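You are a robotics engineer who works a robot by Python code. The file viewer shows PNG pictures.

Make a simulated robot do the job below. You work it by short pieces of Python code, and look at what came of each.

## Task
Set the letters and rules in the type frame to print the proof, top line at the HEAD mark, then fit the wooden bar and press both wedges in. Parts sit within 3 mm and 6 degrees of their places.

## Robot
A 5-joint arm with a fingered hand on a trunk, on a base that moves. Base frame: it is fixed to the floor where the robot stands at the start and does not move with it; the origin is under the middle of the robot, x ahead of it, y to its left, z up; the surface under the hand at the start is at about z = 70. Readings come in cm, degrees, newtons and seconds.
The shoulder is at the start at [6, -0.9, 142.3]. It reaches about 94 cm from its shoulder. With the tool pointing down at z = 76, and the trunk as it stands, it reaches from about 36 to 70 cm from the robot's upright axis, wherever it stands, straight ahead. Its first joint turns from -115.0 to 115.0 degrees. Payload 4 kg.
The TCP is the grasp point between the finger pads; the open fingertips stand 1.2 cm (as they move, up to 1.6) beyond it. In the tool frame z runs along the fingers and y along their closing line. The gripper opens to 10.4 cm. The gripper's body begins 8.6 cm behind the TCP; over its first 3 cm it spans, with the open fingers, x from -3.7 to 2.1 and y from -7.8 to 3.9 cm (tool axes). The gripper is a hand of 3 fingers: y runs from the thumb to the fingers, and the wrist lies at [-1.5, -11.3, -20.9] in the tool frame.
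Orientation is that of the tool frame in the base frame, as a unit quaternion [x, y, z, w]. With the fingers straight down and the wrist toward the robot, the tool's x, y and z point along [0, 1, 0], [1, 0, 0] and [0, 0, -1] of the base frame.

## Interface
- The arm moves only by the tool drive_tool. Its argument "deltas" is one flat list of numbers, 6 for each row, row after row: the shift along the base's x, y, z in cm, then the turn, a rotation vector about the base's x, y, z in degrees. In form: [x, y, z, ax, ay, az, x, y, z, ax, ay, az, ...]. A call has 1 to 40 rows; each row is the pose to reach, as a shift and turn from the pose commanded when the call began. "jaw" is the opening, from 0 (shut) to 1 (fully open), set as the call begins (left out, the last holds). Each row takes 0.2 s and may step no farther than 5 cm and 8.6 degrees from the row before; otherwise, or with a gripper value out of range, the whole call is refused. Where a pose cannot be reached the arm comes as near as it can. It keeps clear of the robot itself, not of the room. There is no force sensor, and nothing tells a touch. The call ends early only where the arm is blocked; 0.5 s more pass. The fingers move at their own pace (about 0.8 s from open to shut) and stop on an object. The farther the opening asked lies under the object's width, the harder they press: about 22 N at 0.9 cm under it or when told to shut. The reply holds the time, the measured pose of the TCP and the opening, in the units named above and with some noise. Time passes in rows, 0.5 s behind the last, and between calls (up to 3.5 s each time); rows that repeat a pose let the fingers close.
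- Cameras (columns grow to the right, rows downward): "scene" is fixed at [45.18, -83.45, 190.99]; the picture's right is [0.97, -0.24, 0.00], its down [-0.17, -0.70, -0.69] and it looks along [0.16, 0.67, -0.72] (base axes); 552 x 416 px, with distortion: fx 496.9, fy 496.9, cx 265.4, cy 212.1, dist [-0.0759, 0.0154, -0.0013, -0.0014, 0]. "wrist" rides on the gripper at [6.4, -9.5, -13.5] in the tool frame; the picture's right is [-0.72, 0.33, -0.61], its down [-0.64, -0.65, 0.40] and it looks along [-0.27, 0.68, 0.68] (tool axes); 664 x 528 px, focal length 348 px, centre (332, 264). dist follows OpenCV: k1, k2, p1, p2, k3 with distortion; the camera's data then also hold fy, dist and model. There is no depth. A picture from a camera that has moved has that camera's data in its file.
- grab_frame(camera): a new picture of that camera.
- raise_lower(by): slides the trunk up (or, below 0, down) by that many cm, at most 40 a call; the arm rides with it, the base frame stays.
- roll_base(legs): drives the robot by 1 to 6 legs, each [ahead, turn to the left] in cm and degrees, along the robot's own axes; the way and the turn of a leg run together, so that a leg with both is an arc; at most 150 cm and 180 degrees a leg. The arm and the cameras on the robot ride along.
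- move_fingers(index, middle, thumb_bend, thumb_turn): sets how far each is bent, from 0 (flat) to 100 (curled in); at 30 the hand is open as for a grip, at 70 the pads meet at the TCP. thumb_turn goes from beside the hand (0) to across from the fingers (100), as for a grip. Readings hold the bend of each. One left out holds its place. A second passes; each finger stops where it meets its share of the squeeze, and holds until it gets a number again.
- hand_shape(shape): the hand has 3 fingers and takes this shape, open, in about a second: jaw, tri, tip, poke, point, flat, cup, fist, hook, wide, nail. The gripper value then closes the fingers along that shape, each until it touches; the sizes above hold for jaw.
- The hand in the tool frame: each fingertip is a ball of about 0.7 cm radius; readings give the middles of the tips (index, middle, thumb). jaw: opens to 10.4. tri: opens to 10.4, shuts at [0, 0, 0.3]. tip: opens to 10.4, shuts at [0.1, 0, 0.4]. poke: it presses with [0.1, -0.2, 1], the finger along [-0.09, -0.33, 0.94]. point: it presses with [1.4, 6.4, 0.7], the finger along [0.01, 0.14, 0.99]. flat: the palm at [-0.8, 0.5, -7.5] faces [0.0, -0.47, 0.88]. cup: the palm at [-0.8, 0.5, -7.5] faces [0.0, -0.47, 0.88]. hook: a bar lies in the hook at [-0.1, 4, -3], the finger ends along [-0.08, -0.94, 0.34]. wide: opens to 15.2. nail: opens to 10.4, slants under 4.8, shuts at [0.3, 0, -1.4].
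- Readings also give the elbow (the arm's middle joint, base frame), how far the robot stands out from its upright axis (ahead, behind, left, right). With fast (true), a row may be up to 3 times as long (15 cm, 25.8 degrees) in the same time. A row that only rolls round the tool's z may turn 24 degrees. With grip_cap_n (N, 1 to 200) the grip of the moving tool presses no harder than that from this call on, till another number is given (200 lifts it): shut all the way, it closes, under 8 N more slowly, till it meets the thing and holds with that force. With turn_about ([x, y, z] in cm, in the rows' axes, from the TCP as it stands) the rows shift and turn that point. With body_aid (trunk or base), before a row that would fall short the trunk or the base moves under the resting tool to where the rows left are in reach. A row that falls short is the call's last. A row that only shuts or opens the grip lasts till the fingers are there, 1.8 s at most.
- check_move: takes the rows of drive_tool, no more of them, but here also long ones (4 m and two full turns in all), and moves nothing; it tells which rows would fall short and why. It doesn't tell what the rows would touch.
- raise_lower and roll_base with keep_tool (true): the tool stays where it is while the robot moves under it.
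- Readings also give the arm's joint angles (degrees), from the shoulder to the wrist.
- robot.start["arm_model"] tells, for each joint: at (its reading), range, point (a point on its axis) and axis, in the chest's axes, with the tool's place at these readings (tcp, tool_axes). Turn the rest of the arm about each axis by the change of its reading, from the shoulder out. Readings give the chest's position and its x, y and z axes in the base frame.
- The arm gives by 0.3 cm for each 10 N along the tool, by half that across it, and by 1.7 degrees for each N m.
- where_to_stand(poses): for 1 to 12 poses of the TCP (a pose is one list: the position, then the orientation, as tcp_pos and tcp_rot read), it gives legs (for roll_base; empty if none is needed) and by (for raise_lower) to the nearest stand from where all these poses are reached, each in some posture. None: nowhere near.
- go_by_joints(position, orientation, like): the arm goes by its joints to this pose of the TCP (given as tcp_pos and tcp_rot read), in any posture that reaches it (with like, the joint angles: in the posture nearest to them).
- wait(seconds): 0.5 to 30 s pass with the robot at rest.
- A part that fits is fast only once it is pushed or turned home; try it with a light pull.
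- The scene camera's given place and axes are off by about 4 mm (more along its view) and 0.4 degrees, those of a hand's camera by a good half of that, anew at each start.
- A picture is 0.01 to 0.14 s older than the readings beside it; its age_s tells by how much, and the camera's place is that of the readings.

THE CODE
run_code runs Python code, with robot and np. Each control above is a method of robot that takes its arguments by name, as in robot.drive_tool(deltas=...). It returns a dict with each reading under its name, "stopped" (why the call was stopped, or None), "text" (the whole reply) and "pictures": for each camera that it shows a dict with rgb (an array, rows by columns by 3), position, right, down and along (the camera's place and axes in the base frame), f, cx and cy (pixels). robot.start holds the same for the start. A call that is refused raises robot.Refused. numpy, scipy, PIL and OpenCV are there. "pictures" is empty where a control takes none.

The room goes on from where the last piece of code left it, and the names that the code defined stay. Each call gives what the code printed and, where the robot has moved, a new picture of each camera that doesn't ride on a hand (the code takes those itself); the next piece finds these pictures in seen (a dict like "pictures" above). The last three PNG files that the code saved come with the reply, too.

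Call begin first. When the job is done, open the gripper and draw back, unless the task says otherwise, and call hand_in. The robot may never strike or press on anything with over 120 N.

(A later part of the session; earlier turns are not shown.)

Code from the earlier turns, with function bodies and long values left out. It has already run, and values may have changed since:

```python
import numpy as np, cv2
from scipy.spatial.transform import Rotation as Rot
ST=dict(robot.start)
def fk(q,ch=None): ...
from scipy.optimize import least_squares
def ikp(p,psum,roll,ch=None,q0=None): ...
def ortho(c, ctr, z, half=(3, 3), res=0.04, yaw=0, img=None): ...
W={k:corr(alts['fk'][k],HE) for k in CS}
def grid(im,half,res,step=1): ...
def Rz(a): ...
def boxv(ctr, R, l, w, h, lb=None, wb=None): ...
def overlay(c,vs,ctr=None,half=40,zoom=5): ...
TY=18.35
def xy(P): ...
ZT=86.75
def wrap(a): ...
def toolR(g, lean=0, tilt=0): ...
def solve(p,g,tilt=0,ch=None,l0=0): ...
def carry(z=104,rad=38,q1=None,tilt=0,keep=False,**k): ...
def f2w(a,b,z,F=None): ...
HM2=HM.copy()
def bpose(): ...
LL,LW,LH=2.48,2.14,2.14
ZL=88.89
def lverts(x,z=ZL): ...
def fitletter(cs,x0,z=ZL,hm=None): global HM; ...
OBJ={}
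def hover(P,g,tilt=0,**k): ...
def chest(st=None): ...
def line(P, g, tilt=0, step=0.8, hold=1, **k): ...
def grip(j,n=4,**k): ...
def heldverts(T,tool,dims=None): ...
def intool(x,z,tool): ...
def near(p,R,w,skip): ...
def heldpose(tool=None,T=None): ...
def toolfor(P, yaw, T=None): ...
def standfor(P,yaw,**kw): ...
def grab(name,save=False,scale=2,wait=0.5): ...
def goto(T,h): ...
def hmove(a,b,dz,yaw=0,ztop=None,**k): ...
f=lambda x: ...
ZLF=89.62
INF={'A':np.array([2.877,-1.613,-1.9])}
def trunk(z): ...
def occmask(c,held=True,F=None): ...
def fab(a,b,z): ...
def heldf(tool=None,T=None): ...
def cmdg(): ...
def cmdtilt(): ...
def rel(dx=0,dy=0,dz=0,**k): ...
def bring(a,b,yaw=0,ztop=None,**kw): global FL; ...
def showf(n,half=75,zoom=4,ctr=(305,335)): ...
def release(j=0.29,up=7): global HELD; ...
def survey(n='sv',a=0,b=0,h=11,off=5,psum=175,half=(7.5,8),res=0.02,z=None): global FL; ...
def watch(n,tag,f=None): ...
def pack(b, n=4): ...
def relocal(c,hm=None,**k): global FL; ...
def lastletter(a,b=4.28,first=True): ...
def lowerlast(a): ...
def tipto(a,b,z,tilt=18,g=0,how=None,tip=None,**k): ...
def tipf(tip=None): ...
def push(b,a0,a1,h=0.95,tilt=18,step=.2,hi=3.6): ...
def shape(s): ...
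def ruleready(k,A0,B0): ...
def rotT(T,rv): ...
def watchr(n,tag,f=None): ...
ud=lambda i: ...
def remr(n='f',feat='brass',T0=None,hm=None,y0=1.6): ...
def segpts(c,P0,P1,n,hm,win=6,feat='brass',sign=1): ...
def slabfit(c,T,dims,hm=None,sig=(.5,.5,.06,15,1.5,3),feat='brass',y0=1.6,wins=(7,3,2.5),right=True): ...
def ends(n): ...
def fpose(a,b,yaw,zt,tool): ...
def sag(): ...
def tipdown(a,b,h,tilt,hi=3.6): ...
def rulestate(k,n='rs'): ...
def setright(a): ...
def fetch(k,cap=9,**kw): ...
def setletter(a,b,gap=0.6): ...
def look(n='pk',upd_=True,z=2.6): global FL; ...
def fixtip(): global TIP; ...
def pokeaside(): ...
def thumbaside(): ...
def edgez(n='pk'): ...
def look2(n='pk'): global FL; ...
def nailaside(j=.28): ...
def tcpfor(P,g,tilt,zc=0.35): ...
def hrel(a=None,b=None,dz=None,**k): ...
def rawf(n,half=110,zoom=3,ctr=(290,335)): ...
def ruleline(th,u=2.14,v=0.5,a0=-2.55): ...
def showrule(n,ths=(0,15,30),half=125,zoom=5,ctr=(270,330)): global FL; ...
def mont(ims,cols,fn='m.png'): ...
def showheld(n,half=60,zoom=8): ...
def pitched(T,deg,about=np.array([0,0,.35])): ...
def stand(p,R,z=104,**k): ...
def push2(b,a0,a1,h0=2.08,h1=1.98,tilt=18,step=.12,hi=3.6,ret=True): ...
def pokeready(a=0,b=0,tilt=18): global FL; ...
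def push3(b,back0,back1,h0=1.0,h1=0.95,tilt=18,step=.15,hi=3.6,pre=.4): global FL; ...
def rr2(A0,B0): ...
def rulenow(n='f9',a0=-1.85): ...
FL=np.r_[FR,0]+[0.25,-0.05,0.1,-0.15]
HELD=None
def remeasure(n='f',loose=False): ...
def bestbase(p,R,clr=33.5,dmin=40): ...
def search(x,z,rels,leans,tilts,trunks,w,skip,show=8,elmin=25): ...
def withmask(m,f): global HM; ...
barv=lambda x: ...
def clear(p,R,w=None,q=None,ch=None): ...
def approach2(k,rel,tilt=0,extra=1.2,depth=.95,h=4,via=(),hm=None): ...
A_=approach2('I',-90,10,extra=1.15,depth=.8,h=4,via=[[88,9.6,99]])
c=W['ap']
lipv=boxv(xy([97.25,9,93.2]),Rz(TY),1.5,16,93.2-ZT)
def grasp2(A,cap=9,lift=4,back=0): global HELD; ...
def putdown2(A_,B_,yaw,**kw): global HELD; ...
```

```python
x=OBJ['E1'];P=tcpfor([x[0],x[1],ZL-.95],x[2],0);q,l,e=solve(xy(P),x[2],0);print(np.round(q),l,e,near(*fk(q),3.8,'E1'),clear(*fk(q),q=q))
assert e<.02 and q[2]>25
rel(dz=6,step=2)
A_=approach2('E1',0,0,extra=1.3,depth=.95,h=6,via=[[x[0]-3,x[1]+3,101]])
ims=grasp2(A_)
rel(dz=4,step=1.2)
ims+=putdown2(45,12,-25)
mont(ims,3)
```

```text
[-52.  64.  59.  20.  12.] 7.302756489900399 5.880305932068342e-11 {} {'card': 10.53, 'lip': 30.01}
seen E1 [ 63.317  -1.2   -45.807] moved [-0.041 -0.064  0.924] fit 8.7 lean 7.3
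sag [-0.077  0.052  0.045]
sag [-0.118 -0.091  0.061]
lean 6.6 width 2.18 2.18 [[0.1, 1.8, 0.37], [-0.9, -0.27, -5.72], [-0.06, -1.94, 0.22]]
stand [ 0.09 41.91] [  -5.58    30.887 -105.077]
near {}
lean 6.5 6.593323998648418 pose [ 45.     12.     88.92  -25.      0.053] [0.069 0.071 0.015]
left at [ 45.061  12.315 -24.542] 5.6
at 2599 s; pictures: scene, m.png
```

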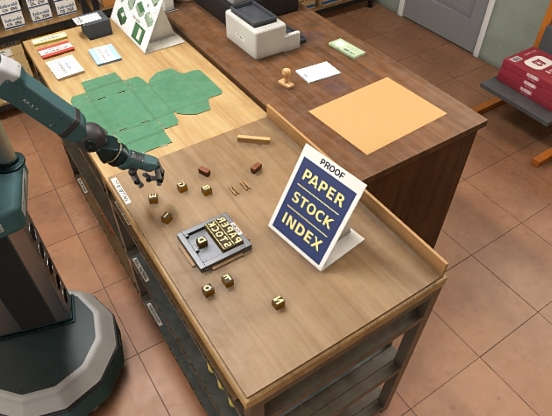

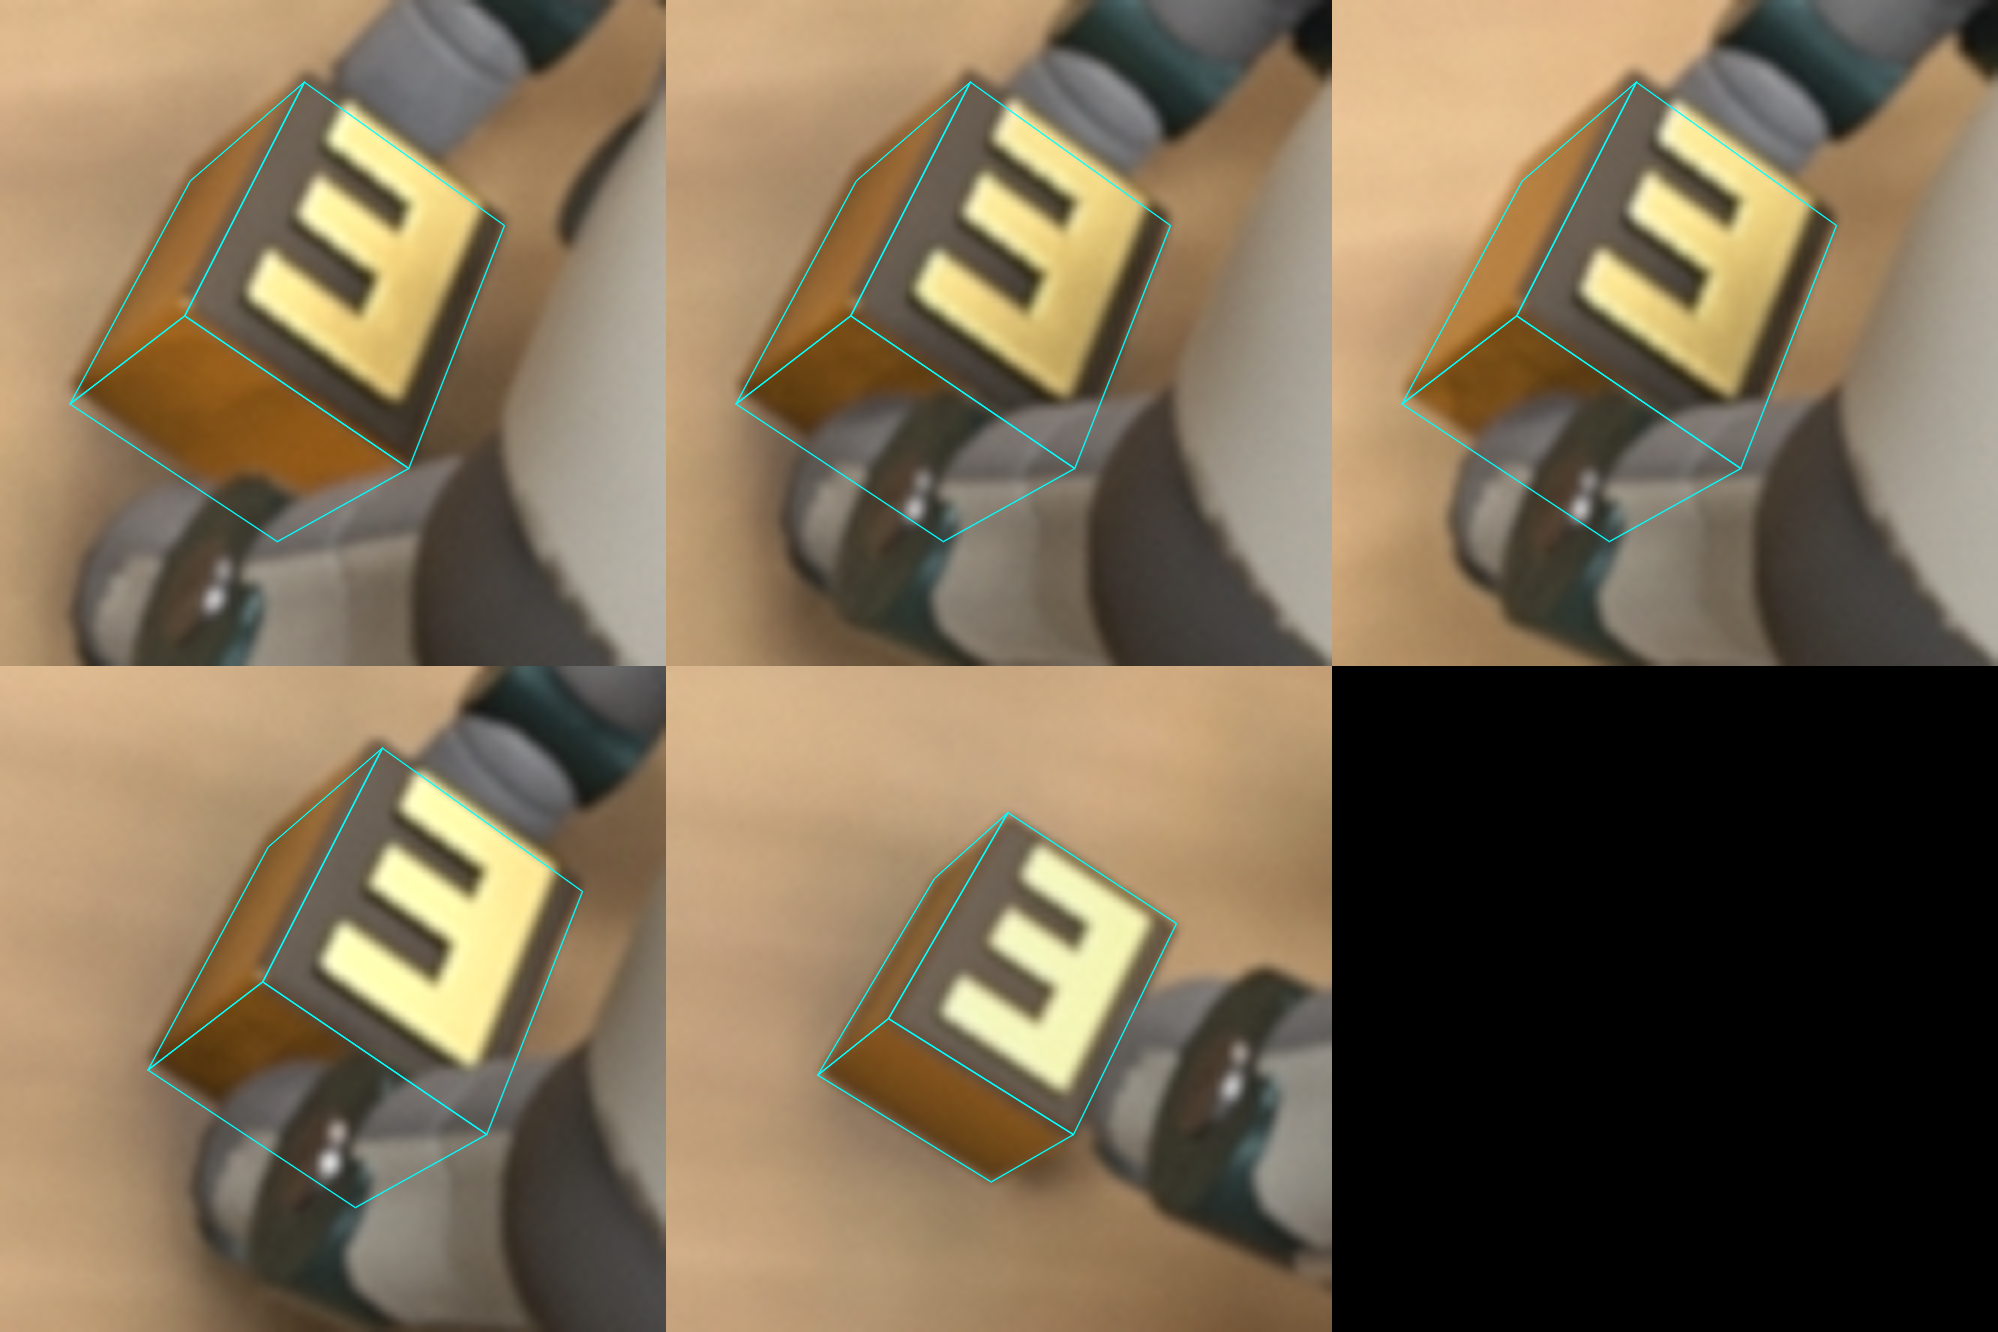

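```python
carry(104,47,keep=True);carry(104,47,q1=0)
goto([2.4,15.5],-8);print(bpose())
x=OBJ['X'];g=wrap(x[2]+90)
for dB,dz in((0,0),(0,3.5),(4,3.5),(8,8)):
    P=tcpfor([x[0],x[1]+dB,ZL-.95+dz],g,0);q,l,e=solve(xy(P),g,0);print(dB,dz,np.round(q),round(l,1),round(e,3),clear(*fk(q),w=3.5,q=q))
```

```text
[ 2.802 14.927 -9.248]
0 0 [  7.  92.   2.  47. -34.] -20.6 0.625 {'card': 2.47, 'lip': 5.55}
0 3.5 [  7.  89.   2.  50. -34.] -20.4 0.666 {'card': 1.63, 'lip': 5.92}
4 3.5 [  5.  68.  44.  26. -32.] -20.7 0.0 {'card': 5.39, 'lip': 6.4}
8 8 [  2.  63.  47.  30. -29.] -18.2 0.0 {'card': 8.45, 'lip': 7.64}
at 2613 s; pictures: scene
```

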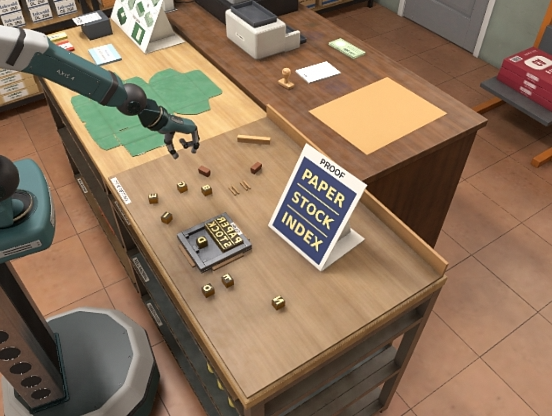

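```python
def solve(p,g,tilt=0,ch=None,l0=0):
    ch=ch or chest();q0,_=ikp(p,143-tilt,0,ch)
    def f(x):
        pp,R=fk(x[:5],ch);return np.r_[pp-p,10*Rot.from_matrix(R@toolR(g,x[5],tilt).T).as_rotvec()]
    lo=np.r_[-104,-18,2,-115,-172,-70];hi=np.r_[104,155,147,115,172,70];best=None
    for k in range(3):
        x0=np.r_[q0,l0]
        if k:x0[1]-=(60-x0[2])*.55*(x0[2]<60);x0[2]=max(x0[2],60);x0[3]=143-tilt-x0[1]-x0[2]
        if k==2:x0[4:]=[-30,-20] if wrap(g-bpose()[2]+q0[0])>0 else [30,20]
        s=least_squares(f,np.clip(x0,lo+.5,hi-.5),bounds=(lo,hi));e=np.linalg.norm(s.fun)
        if best is None or e<best[2]:best=(s.x[:5],s.x[5],e)
        if e<.01:break
    return best
for dB,dz in((0,0),(0,3.5),(4,3.5),(8,8)):
    P=tcpfor([x[0],x[1]+dB,ZL-.95+dz],g,0);q,l,e=solve(xy(P),g,0);print(dB,dz,np.round(q),round(l,1),round(e,3),clear(*fk(q),w=3.5,q=q))
hover(tcpfor([x[0]-3,x[1]+9,ZL+8],g,0),g,0,jaw=3.5/10.4);hover(tcpfor([x[0],x[1]+3,ZL+2.6],g,0),g,0)
c=grab('ap');y,e=fitletter([c],x,hm=HM2);print(y,y-x,e)
sc=robot.grab_frame(camera='scene')['pictures']['scene']['rgb']
mont([cv2.resize(c['rgb'],None,fx=1.4,fy=1.4,interpolation=cv2.INTER_CUBIC),cv2.resize(sc[90:210,220:360],None,fx=6,fy=6,interpolation=cv2.INTER_CUBIC)],2)
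```

```text
0 0 [  7.  74.  39.  24. -36.] -23.3 0.0 {'card': 2.7, 'lip': 6.1}
0 3.5 [  7.  71.  40.  26. -36.] -23.3 0.0 {'card': 2.1, 'lip': 6.41}
4 3.5 [  5.  68.  44.  26. -32.] -20.7 0.0 {'card': 5.39, 'lip': 6.4}
8 8 [  2.  63.  47.  30. -29.] -18.2 0.0 {'card': 8.45, 'lip': 7.64}
[ 86.421  -9.92  -76.739] [ 0.198 -0.169  1.832] 7.12064772514868
at 2618 s; pictures: scene, m.png
```

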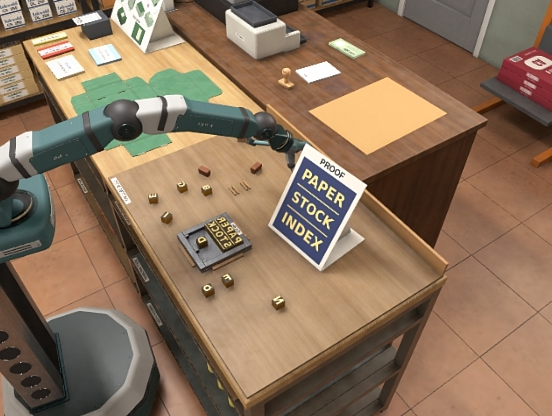

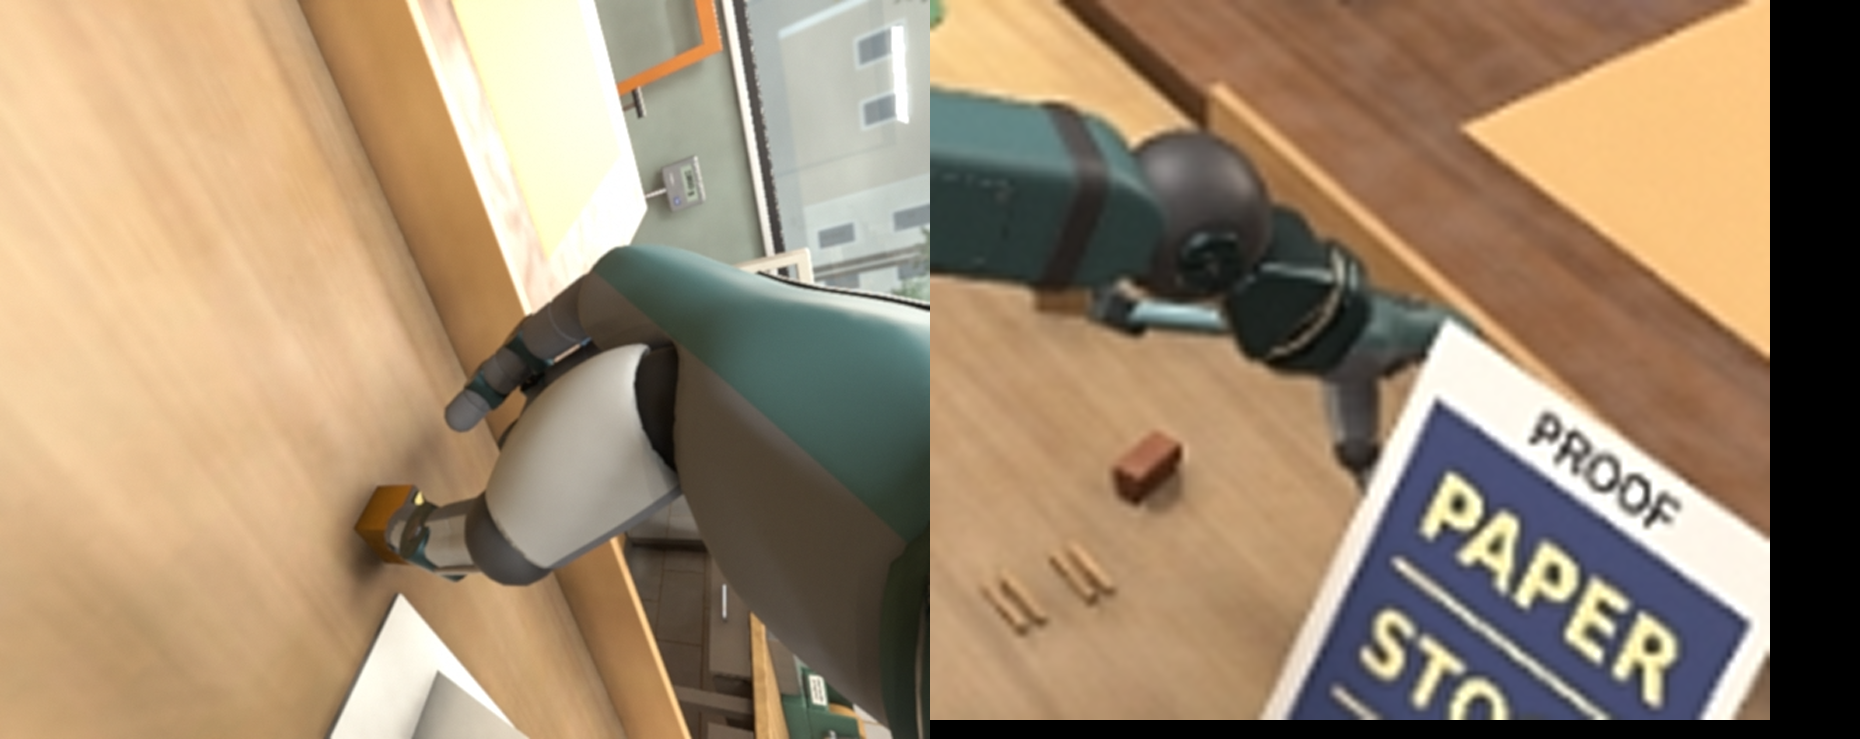

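```python
OBJ['X']=np.array([86.28,-9.8,-78.3])
ims=grasp2(dict(k='X',rel=90,tilt=0,w=3.5,depth=.95),lift=2.5)
g=cmdg();rel(dy=5,dx=-1,dz=1,step=.8);rel(dy=4,dx=-4,dz=5,step=1.2)
c=grab('g2');ims.append(showheld('g2',55,6));mont(ims,2)
```

```text
sag [0.022 0.102 0.067]
sag [0.199 0.051 0.187]
lean -23.5 width 1.62 1.63 [[0.0, 1.55, 0.36], [-0.72, -0.31, -5.89], [-0.01, -1.57, 0.27]]
at 2632 s; pictures: scene, m.png
```

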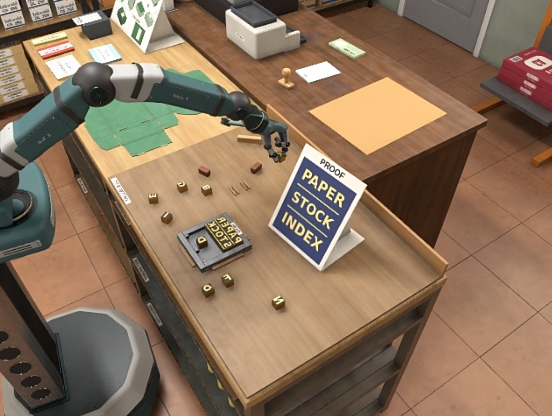

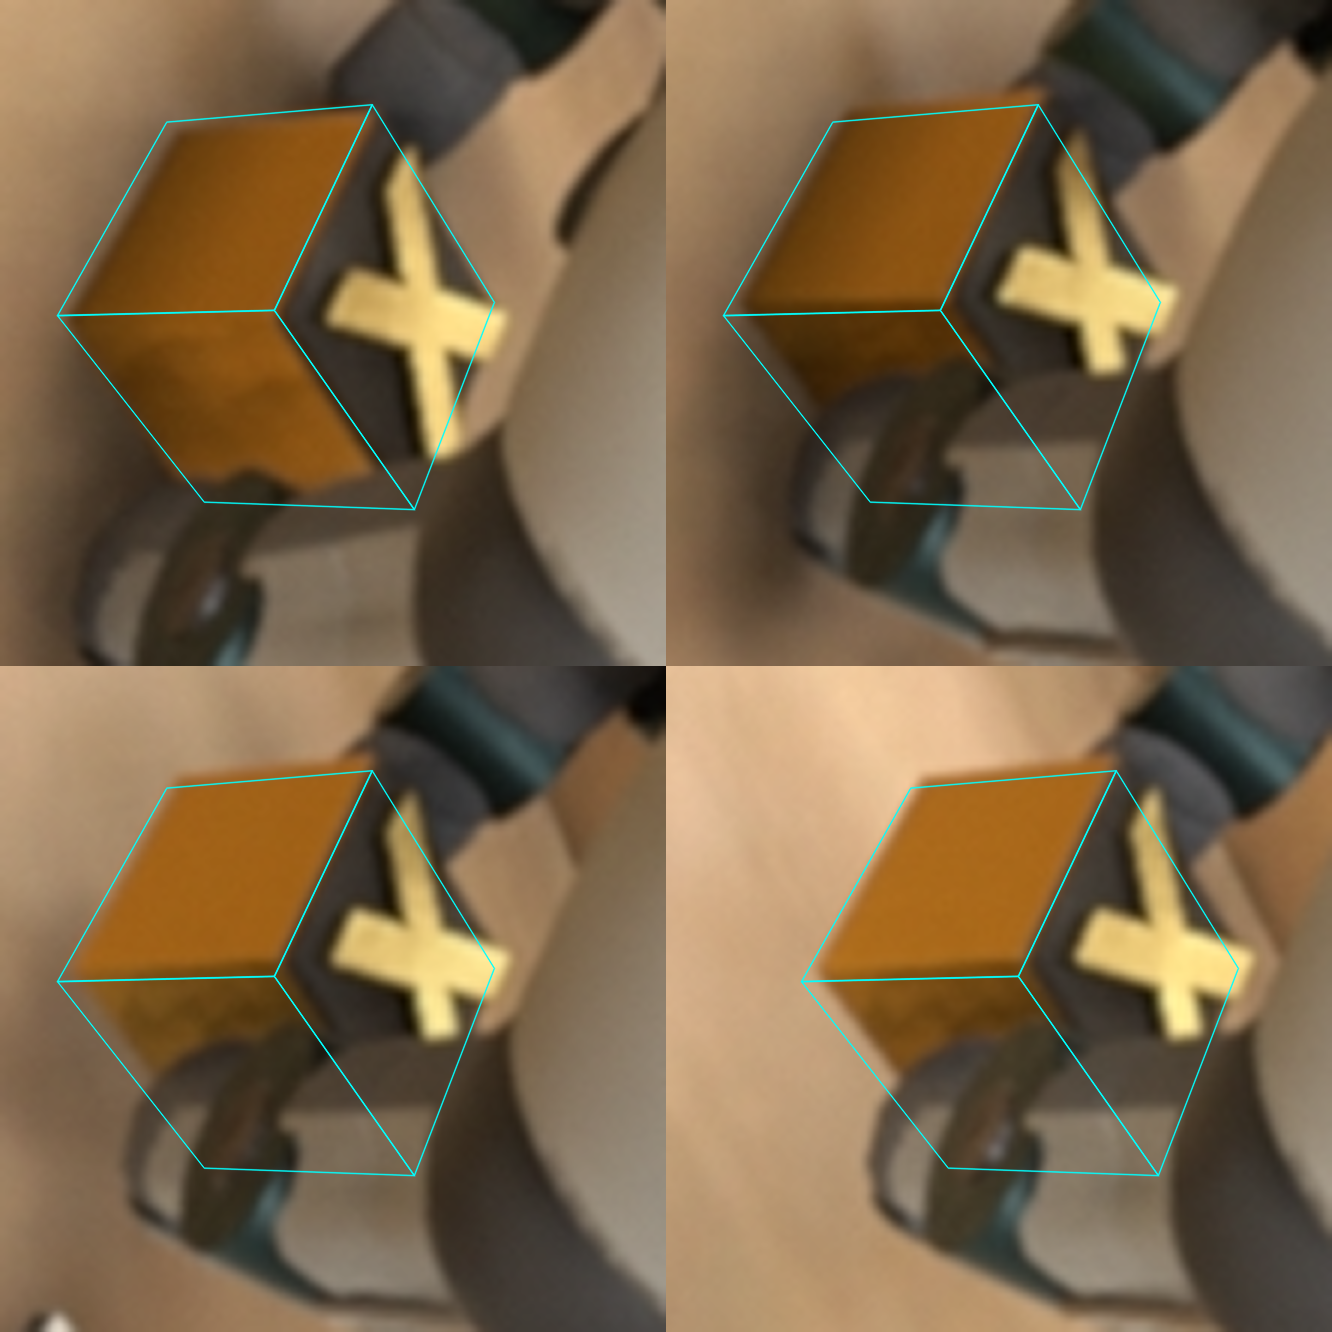

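```python
mont(putdown2(46,22,-25),2)
```

```text
stand [-0.16 40.7 ] [  1.902 -15.96   84.983]
near {}
lean -23.3 -23.47924202978648 pose [ 45.999  22.     88.92  -25.      0.141] [ 0.007 -0.024  0.024]
left at [ 46.291  22.077 -25.095] 6.9
at 2657 s; pictures: scene, m.png
```

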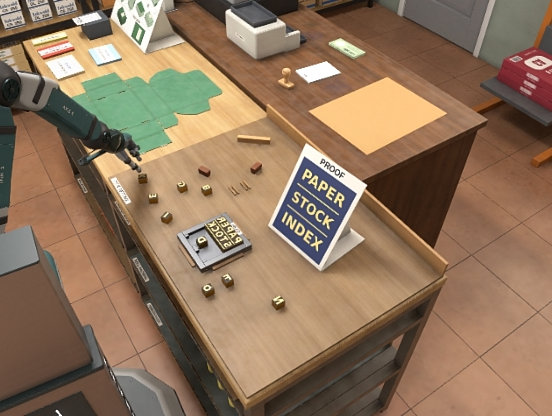

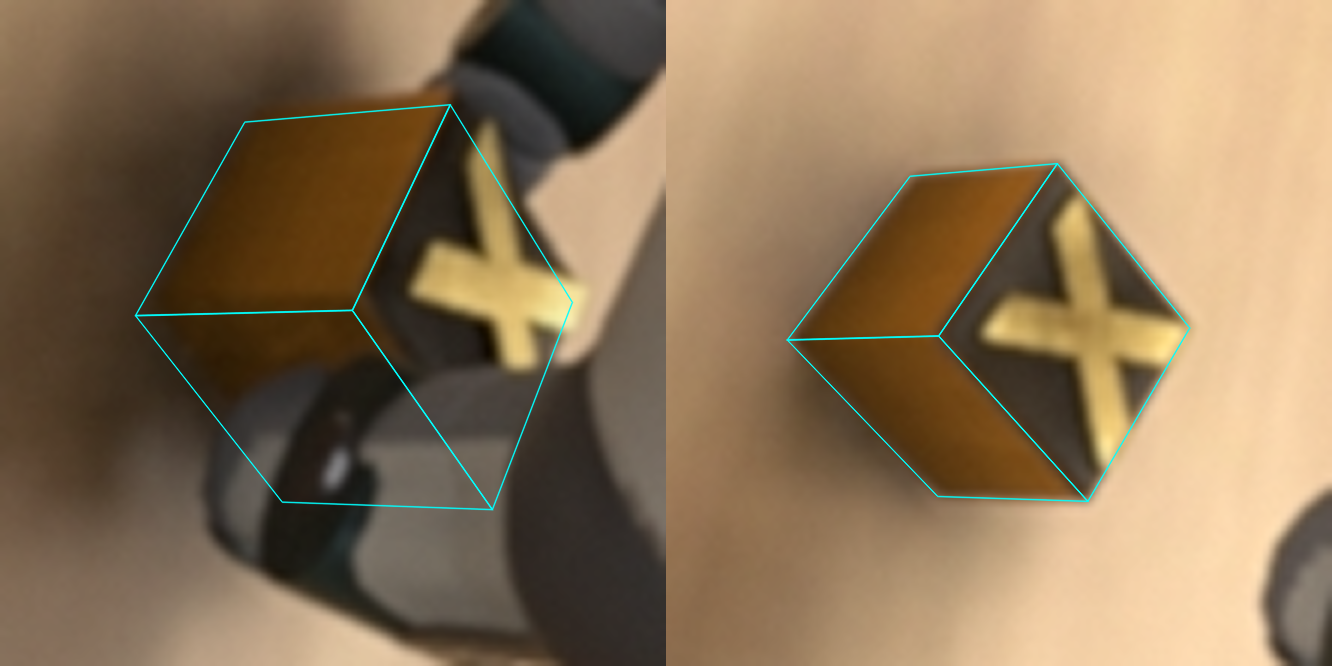

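```python
rel(dz=6,step=2);carry(104,47);trunk(132)
ims=fetch('I',depth=.62,extra=1.2)
def setrow(a,b,gap,dz,j=0.285):
    bring(a,b+gap);remeasure('f0');hmove(a,b+gap,2.8);remeasure('f1')
    hmove(a,b+gap,1.2,step=.35);remeasure('f2');x=heldf();assert abs(x[0]-a)<.3 and abs(x[1]-b-gap)<.3 and sag()[2]<.3,(x,sag())
    hmove(a,b+gap,dz,step=.2);remeasure('f3');print('sag',sag());assert sag()[2]<.35
    hmove(a,b+0.1,dz,step=.15);remeasure('f4');pack(b);c=remeasure('f5');print('sag',sag())
    return [showf('f5',60,5)]
ims+=setrow(-3.2,-4.5,.5,.42)
mont(ims,3)
```

```text
trunk 131.95000000000002 [6.76, -14.56, 131.92] None
clear {'card': 26.69, 'lip': 47.11} {}
seen I [45.098  2.867 29.091] moved [-0.134  0.148  0.174] fit 5.3
lean -0.1 width 1.76 1.76 open [ 0.002 -0.053 -0.539] shut [-0.102 -0.     0.706] lifted [-0.003  0.014 -0.014] fits [0.007 0.005 0.005]
stand [-0.33 39.89]
lean 0.1 picked with -0.1
f3 in hand [-0.005 -0.003 -0.112] frame [-0.096 -0.17   0.106  0.243] (20, 23, 0.009) -> part [-3.109 -3.895 90.075 -0.218  0.49 ]
sag [ 0.101 -0.064 -0.083]
f5 in hand [-0.   -0.    0.07] frame [-0.021 -0.17  -0.23   0.221] (21, 22, 0.016) -> part [-3.173 -4.42  90.062 -0.798  0.071]
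sag [ 0.03  -0.057 -0.092]
at 2702 s; pictures: scene, m.png
```

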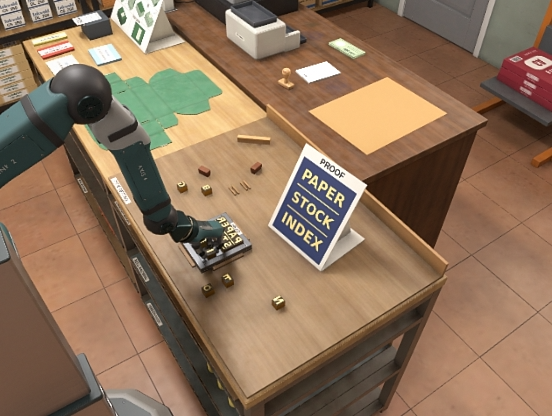

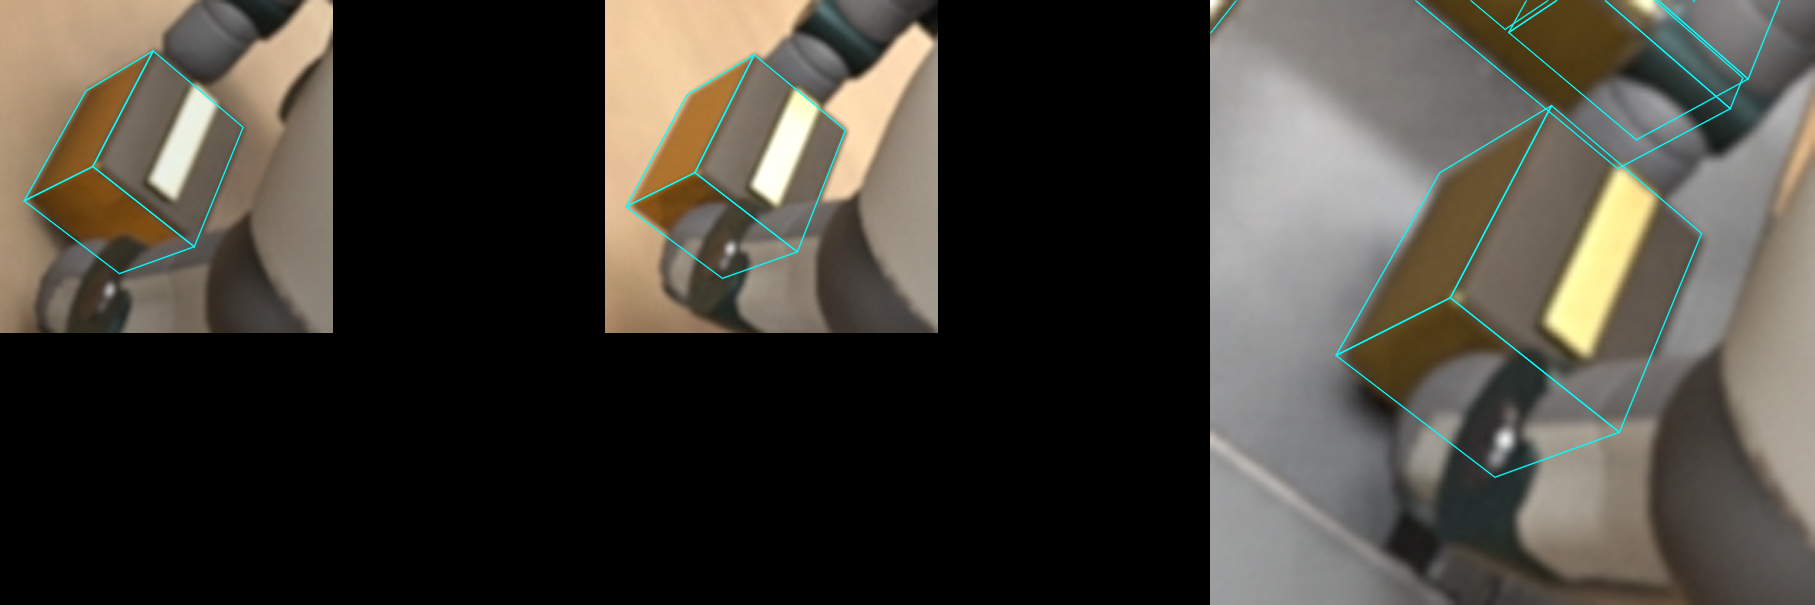

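```python
def ease(zmin=0.05):
    s0=sag()[2]
    for i in range(4):
        x=heldf()
        if x[2]-ZLF<zmin+.06:break
        rel(dz=-min(.12,x[2]-ZLF-zmin),step=.06);remeasure('fe');print('  z',round(heldf()[2]-ZLF,2),sag())
        if sag()[2]>.2 or abs(sag()[0])>.2:break
ease();im=release(.28)
mont([im,survey()],2)
```

```text
z 0.41 [ 0.09  -0.058  0.043]
  z 0.39 [ 0.151 -0.059  0.178]
  z 0.39 [ 0.041 -0.057  0.189]
  z 0.37 [ 0.101 -0.058  0.324]
note: rel reading - command [ 0.316 -0.067  0.338] [0.26  0.029 0.387]
frame [ 0.138 -0.075 -0.218  0.076] (41, 38, 0.022)
at 2715 s; pictures: scene, m.png
```

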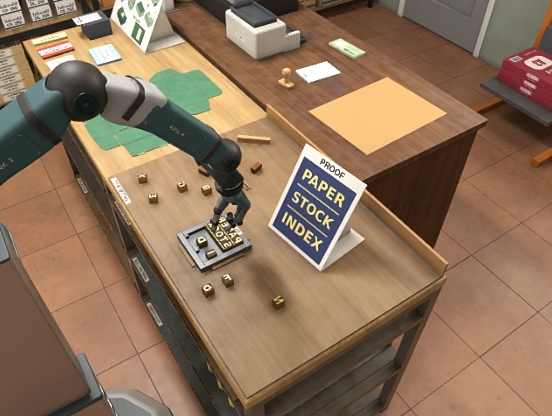

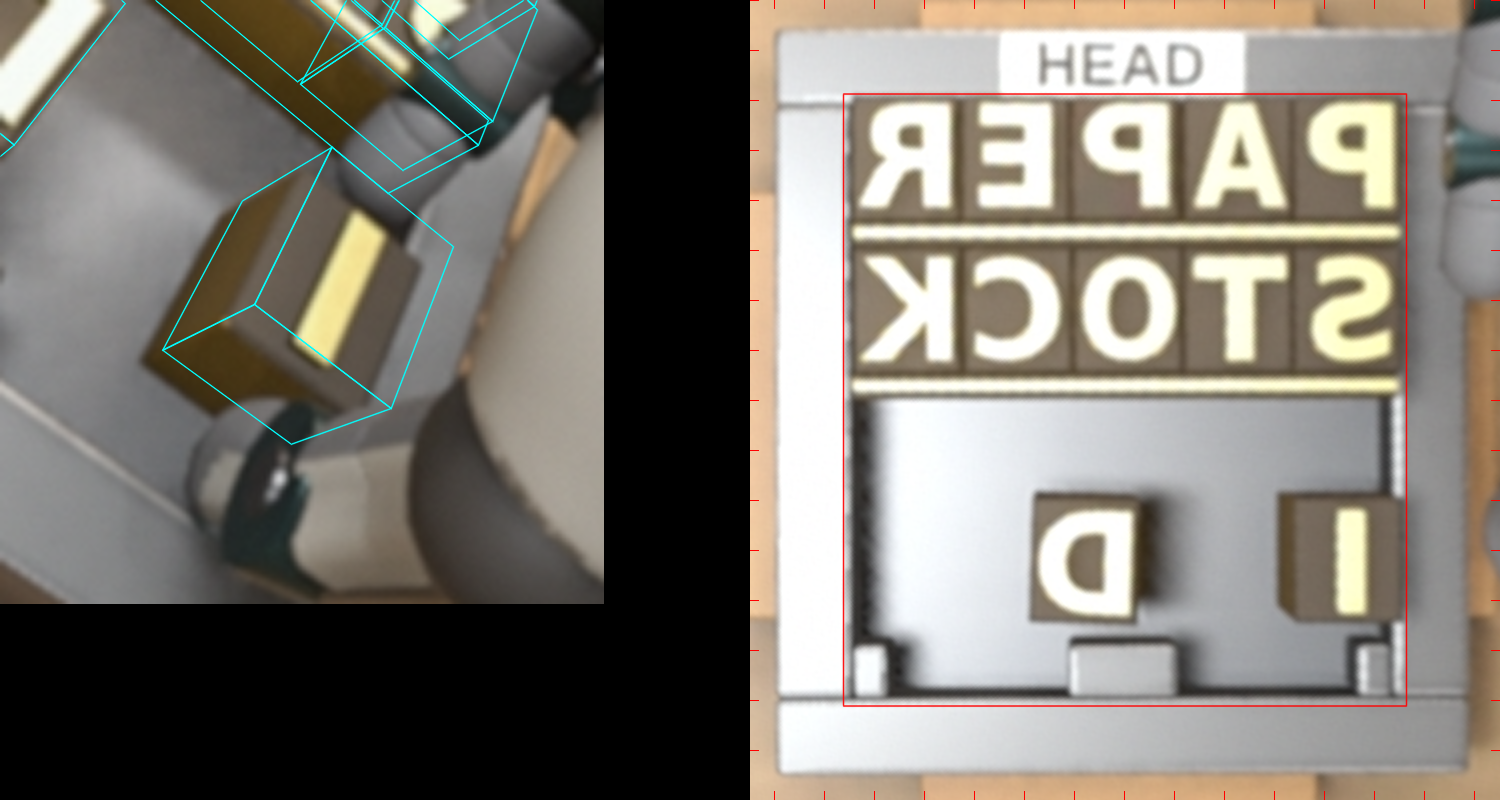

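```python
def ease(zmin=0.05):
    for i in range(4):
        x=heldf()
        if x[2]-ZLF<zmin+.06:break
        rel(dz=-min(.12,x[2]-ZLF-zmin),step=.06);remeasure('fe');print('  z',round(heldf()[2]-ZLF,2),sag())
        if sag()[2]>.15 or abs(sag()[0])>.17:rel(dz=.08,step=.08);break
INF['I']=np.array([-3.15,-4.5,0]);INF['D']=np.array([-3.17,.82,-2.])
ims=fetch('N',depth=.62,extra=1.2)
ims+=setrow(-3.22,-2.3,.42,.42);ease(.15);ims.append(release(.28))
mont(ims[2:]+[survey()],2)
```

```text
clear {'card': 11.55, 'lip': 35.72} {}
seen N [ 56.002 -38.1     1.718] moved [-0.064 -0.111 -0.654] fit 5.7
lean 0.7 width 2.11 2.11 open [-0.027  0.    -0.235] shut [0.267 0.002 1.18 ] lifted [0.003 0.019 0.242] fits [0.005 0.006 0.004]
stand [-0.37 42.19]
lean 1.0 picked with 0.7
f3 in hand [-0.007  0.066 -1.356] frame [-0.09  -0.205  0.149  0.037] (16, 24, 0.017) -> part [-3.196 -1.786 90.038 -1.429  0.716]
sag [ 0.067 -0.006  0.029]
f5 in hand [-0.004  0.003  0.117] frame [-0.043 -0.203  0.143  0.168] (17, 23, 0.013) -> part [-3.238 -2.336 89.909  0.611  0.686]
sag [ 0.007 -0.084  0.071]
  z 0.27 [-0.044  0.017  0.044]
  z 0.21 [0.015 0.016 0.128]
  z 0.02 [0.022 0.016 0.008]
frame [ 0.011 -0.096 -0.178  0.047] (41, 38, 0.022)
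at 2768 s; pictures: scene, m.png
```

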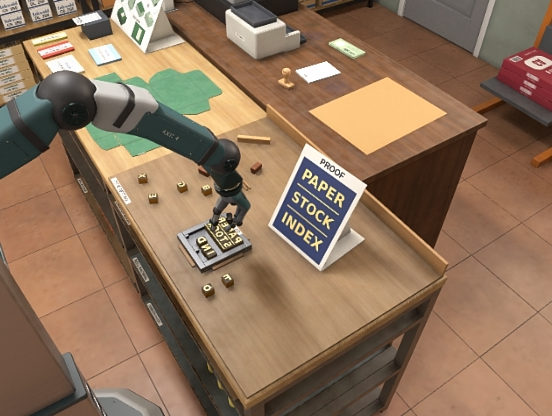

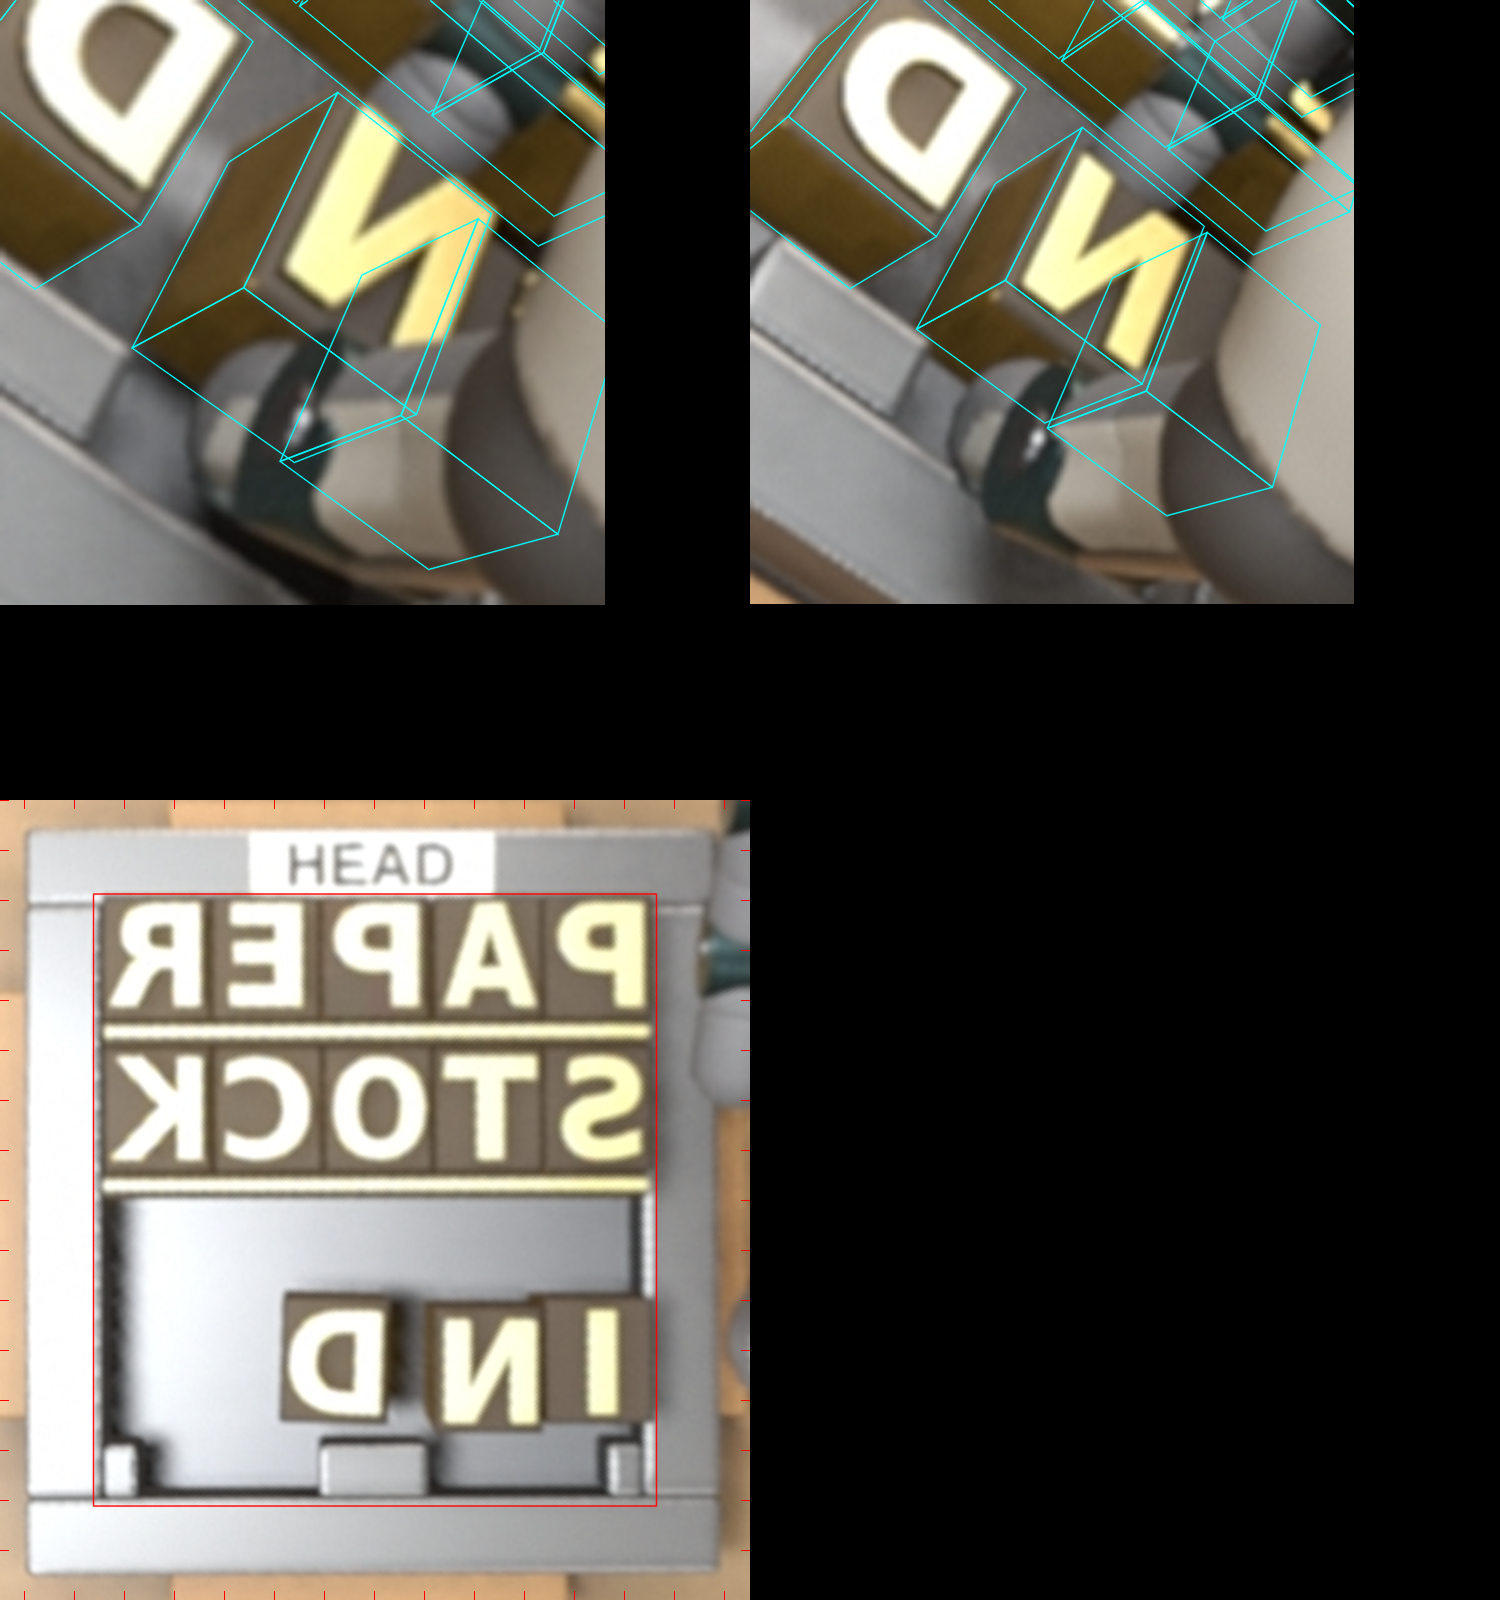

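```python
INF['N']=np.array([-3.35,-2.3,0])
ims=fetch('E1',depth=.62,extra=1.2)
INF['D']=np.array([-3.17,.4,0.])
ims+=setrow(-3.2,2.1,1.45,.25);ease(.12);INF['D']=np.array([-3.17,-.1,0.]);ims.append(release(.28))
mont(ims[2:]+[survey()],3)
```

```text
clear {'card': 32.1, 'lip': 46.97} {}
seen E1 [ 45.013  12.12  -24.522] moved [-0.048 -0.195  0.02 ] fit 6.1
lean -0.0 width 2.06 1.97 open [-0.05  -0.064 -0.132] shut [ 0.124 -0.045  0.94 ] lifted [ 0.006  0.02  -0.108] fits [0.005 0.006 0.005]
stand [ 0.08 41.25]
lean -0.1 picked with -0.0
f3 in hand [-0.003 -0.002 -0.447] frame [-0.012 -0.046  0.091  0.028] (16, 27, 0.014) -> part [-3.117  3.449 89.931 -0.279  0.055]
sag [-0.048 -0.03  -0.024]
f5 in hand [-0.01   0.003 -0.18 ] frame [ 0.216 -0.167  0.315  0.119] (15, 29, 0.013) -> part [-3.437  2.356 89.778 -1.559  1.107]
sag [-0.238  0.153 -0.05 ]
frame [ 0.121 -0.04  -0.062  0.09 ] (42, 33, 0.019)
at 2829 s; pictures: scene
```

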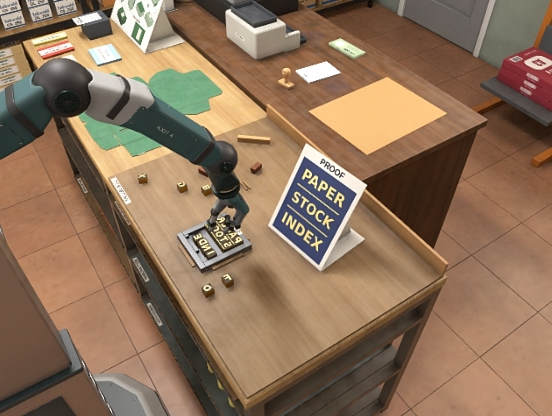

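```python
def sview(n='sv',half=(7.5,8),res=.02,z=None,ctr=(0,0)):
    return grid(ortho(W[n],f2w(ctr[0],ctr[1],0,FL),(ZLF if z is None else z)+FL[3],half,res,TY+FL[2]).copy(),half,res)
mont([sview(half=(6.5,3),res=.007,ctr=(-3.3,0)),np.hstack([cv2.resize(i,(800,800)) for i in ims[2:]])],1)
```

```text
at 2829 s; pictures: m.png
```

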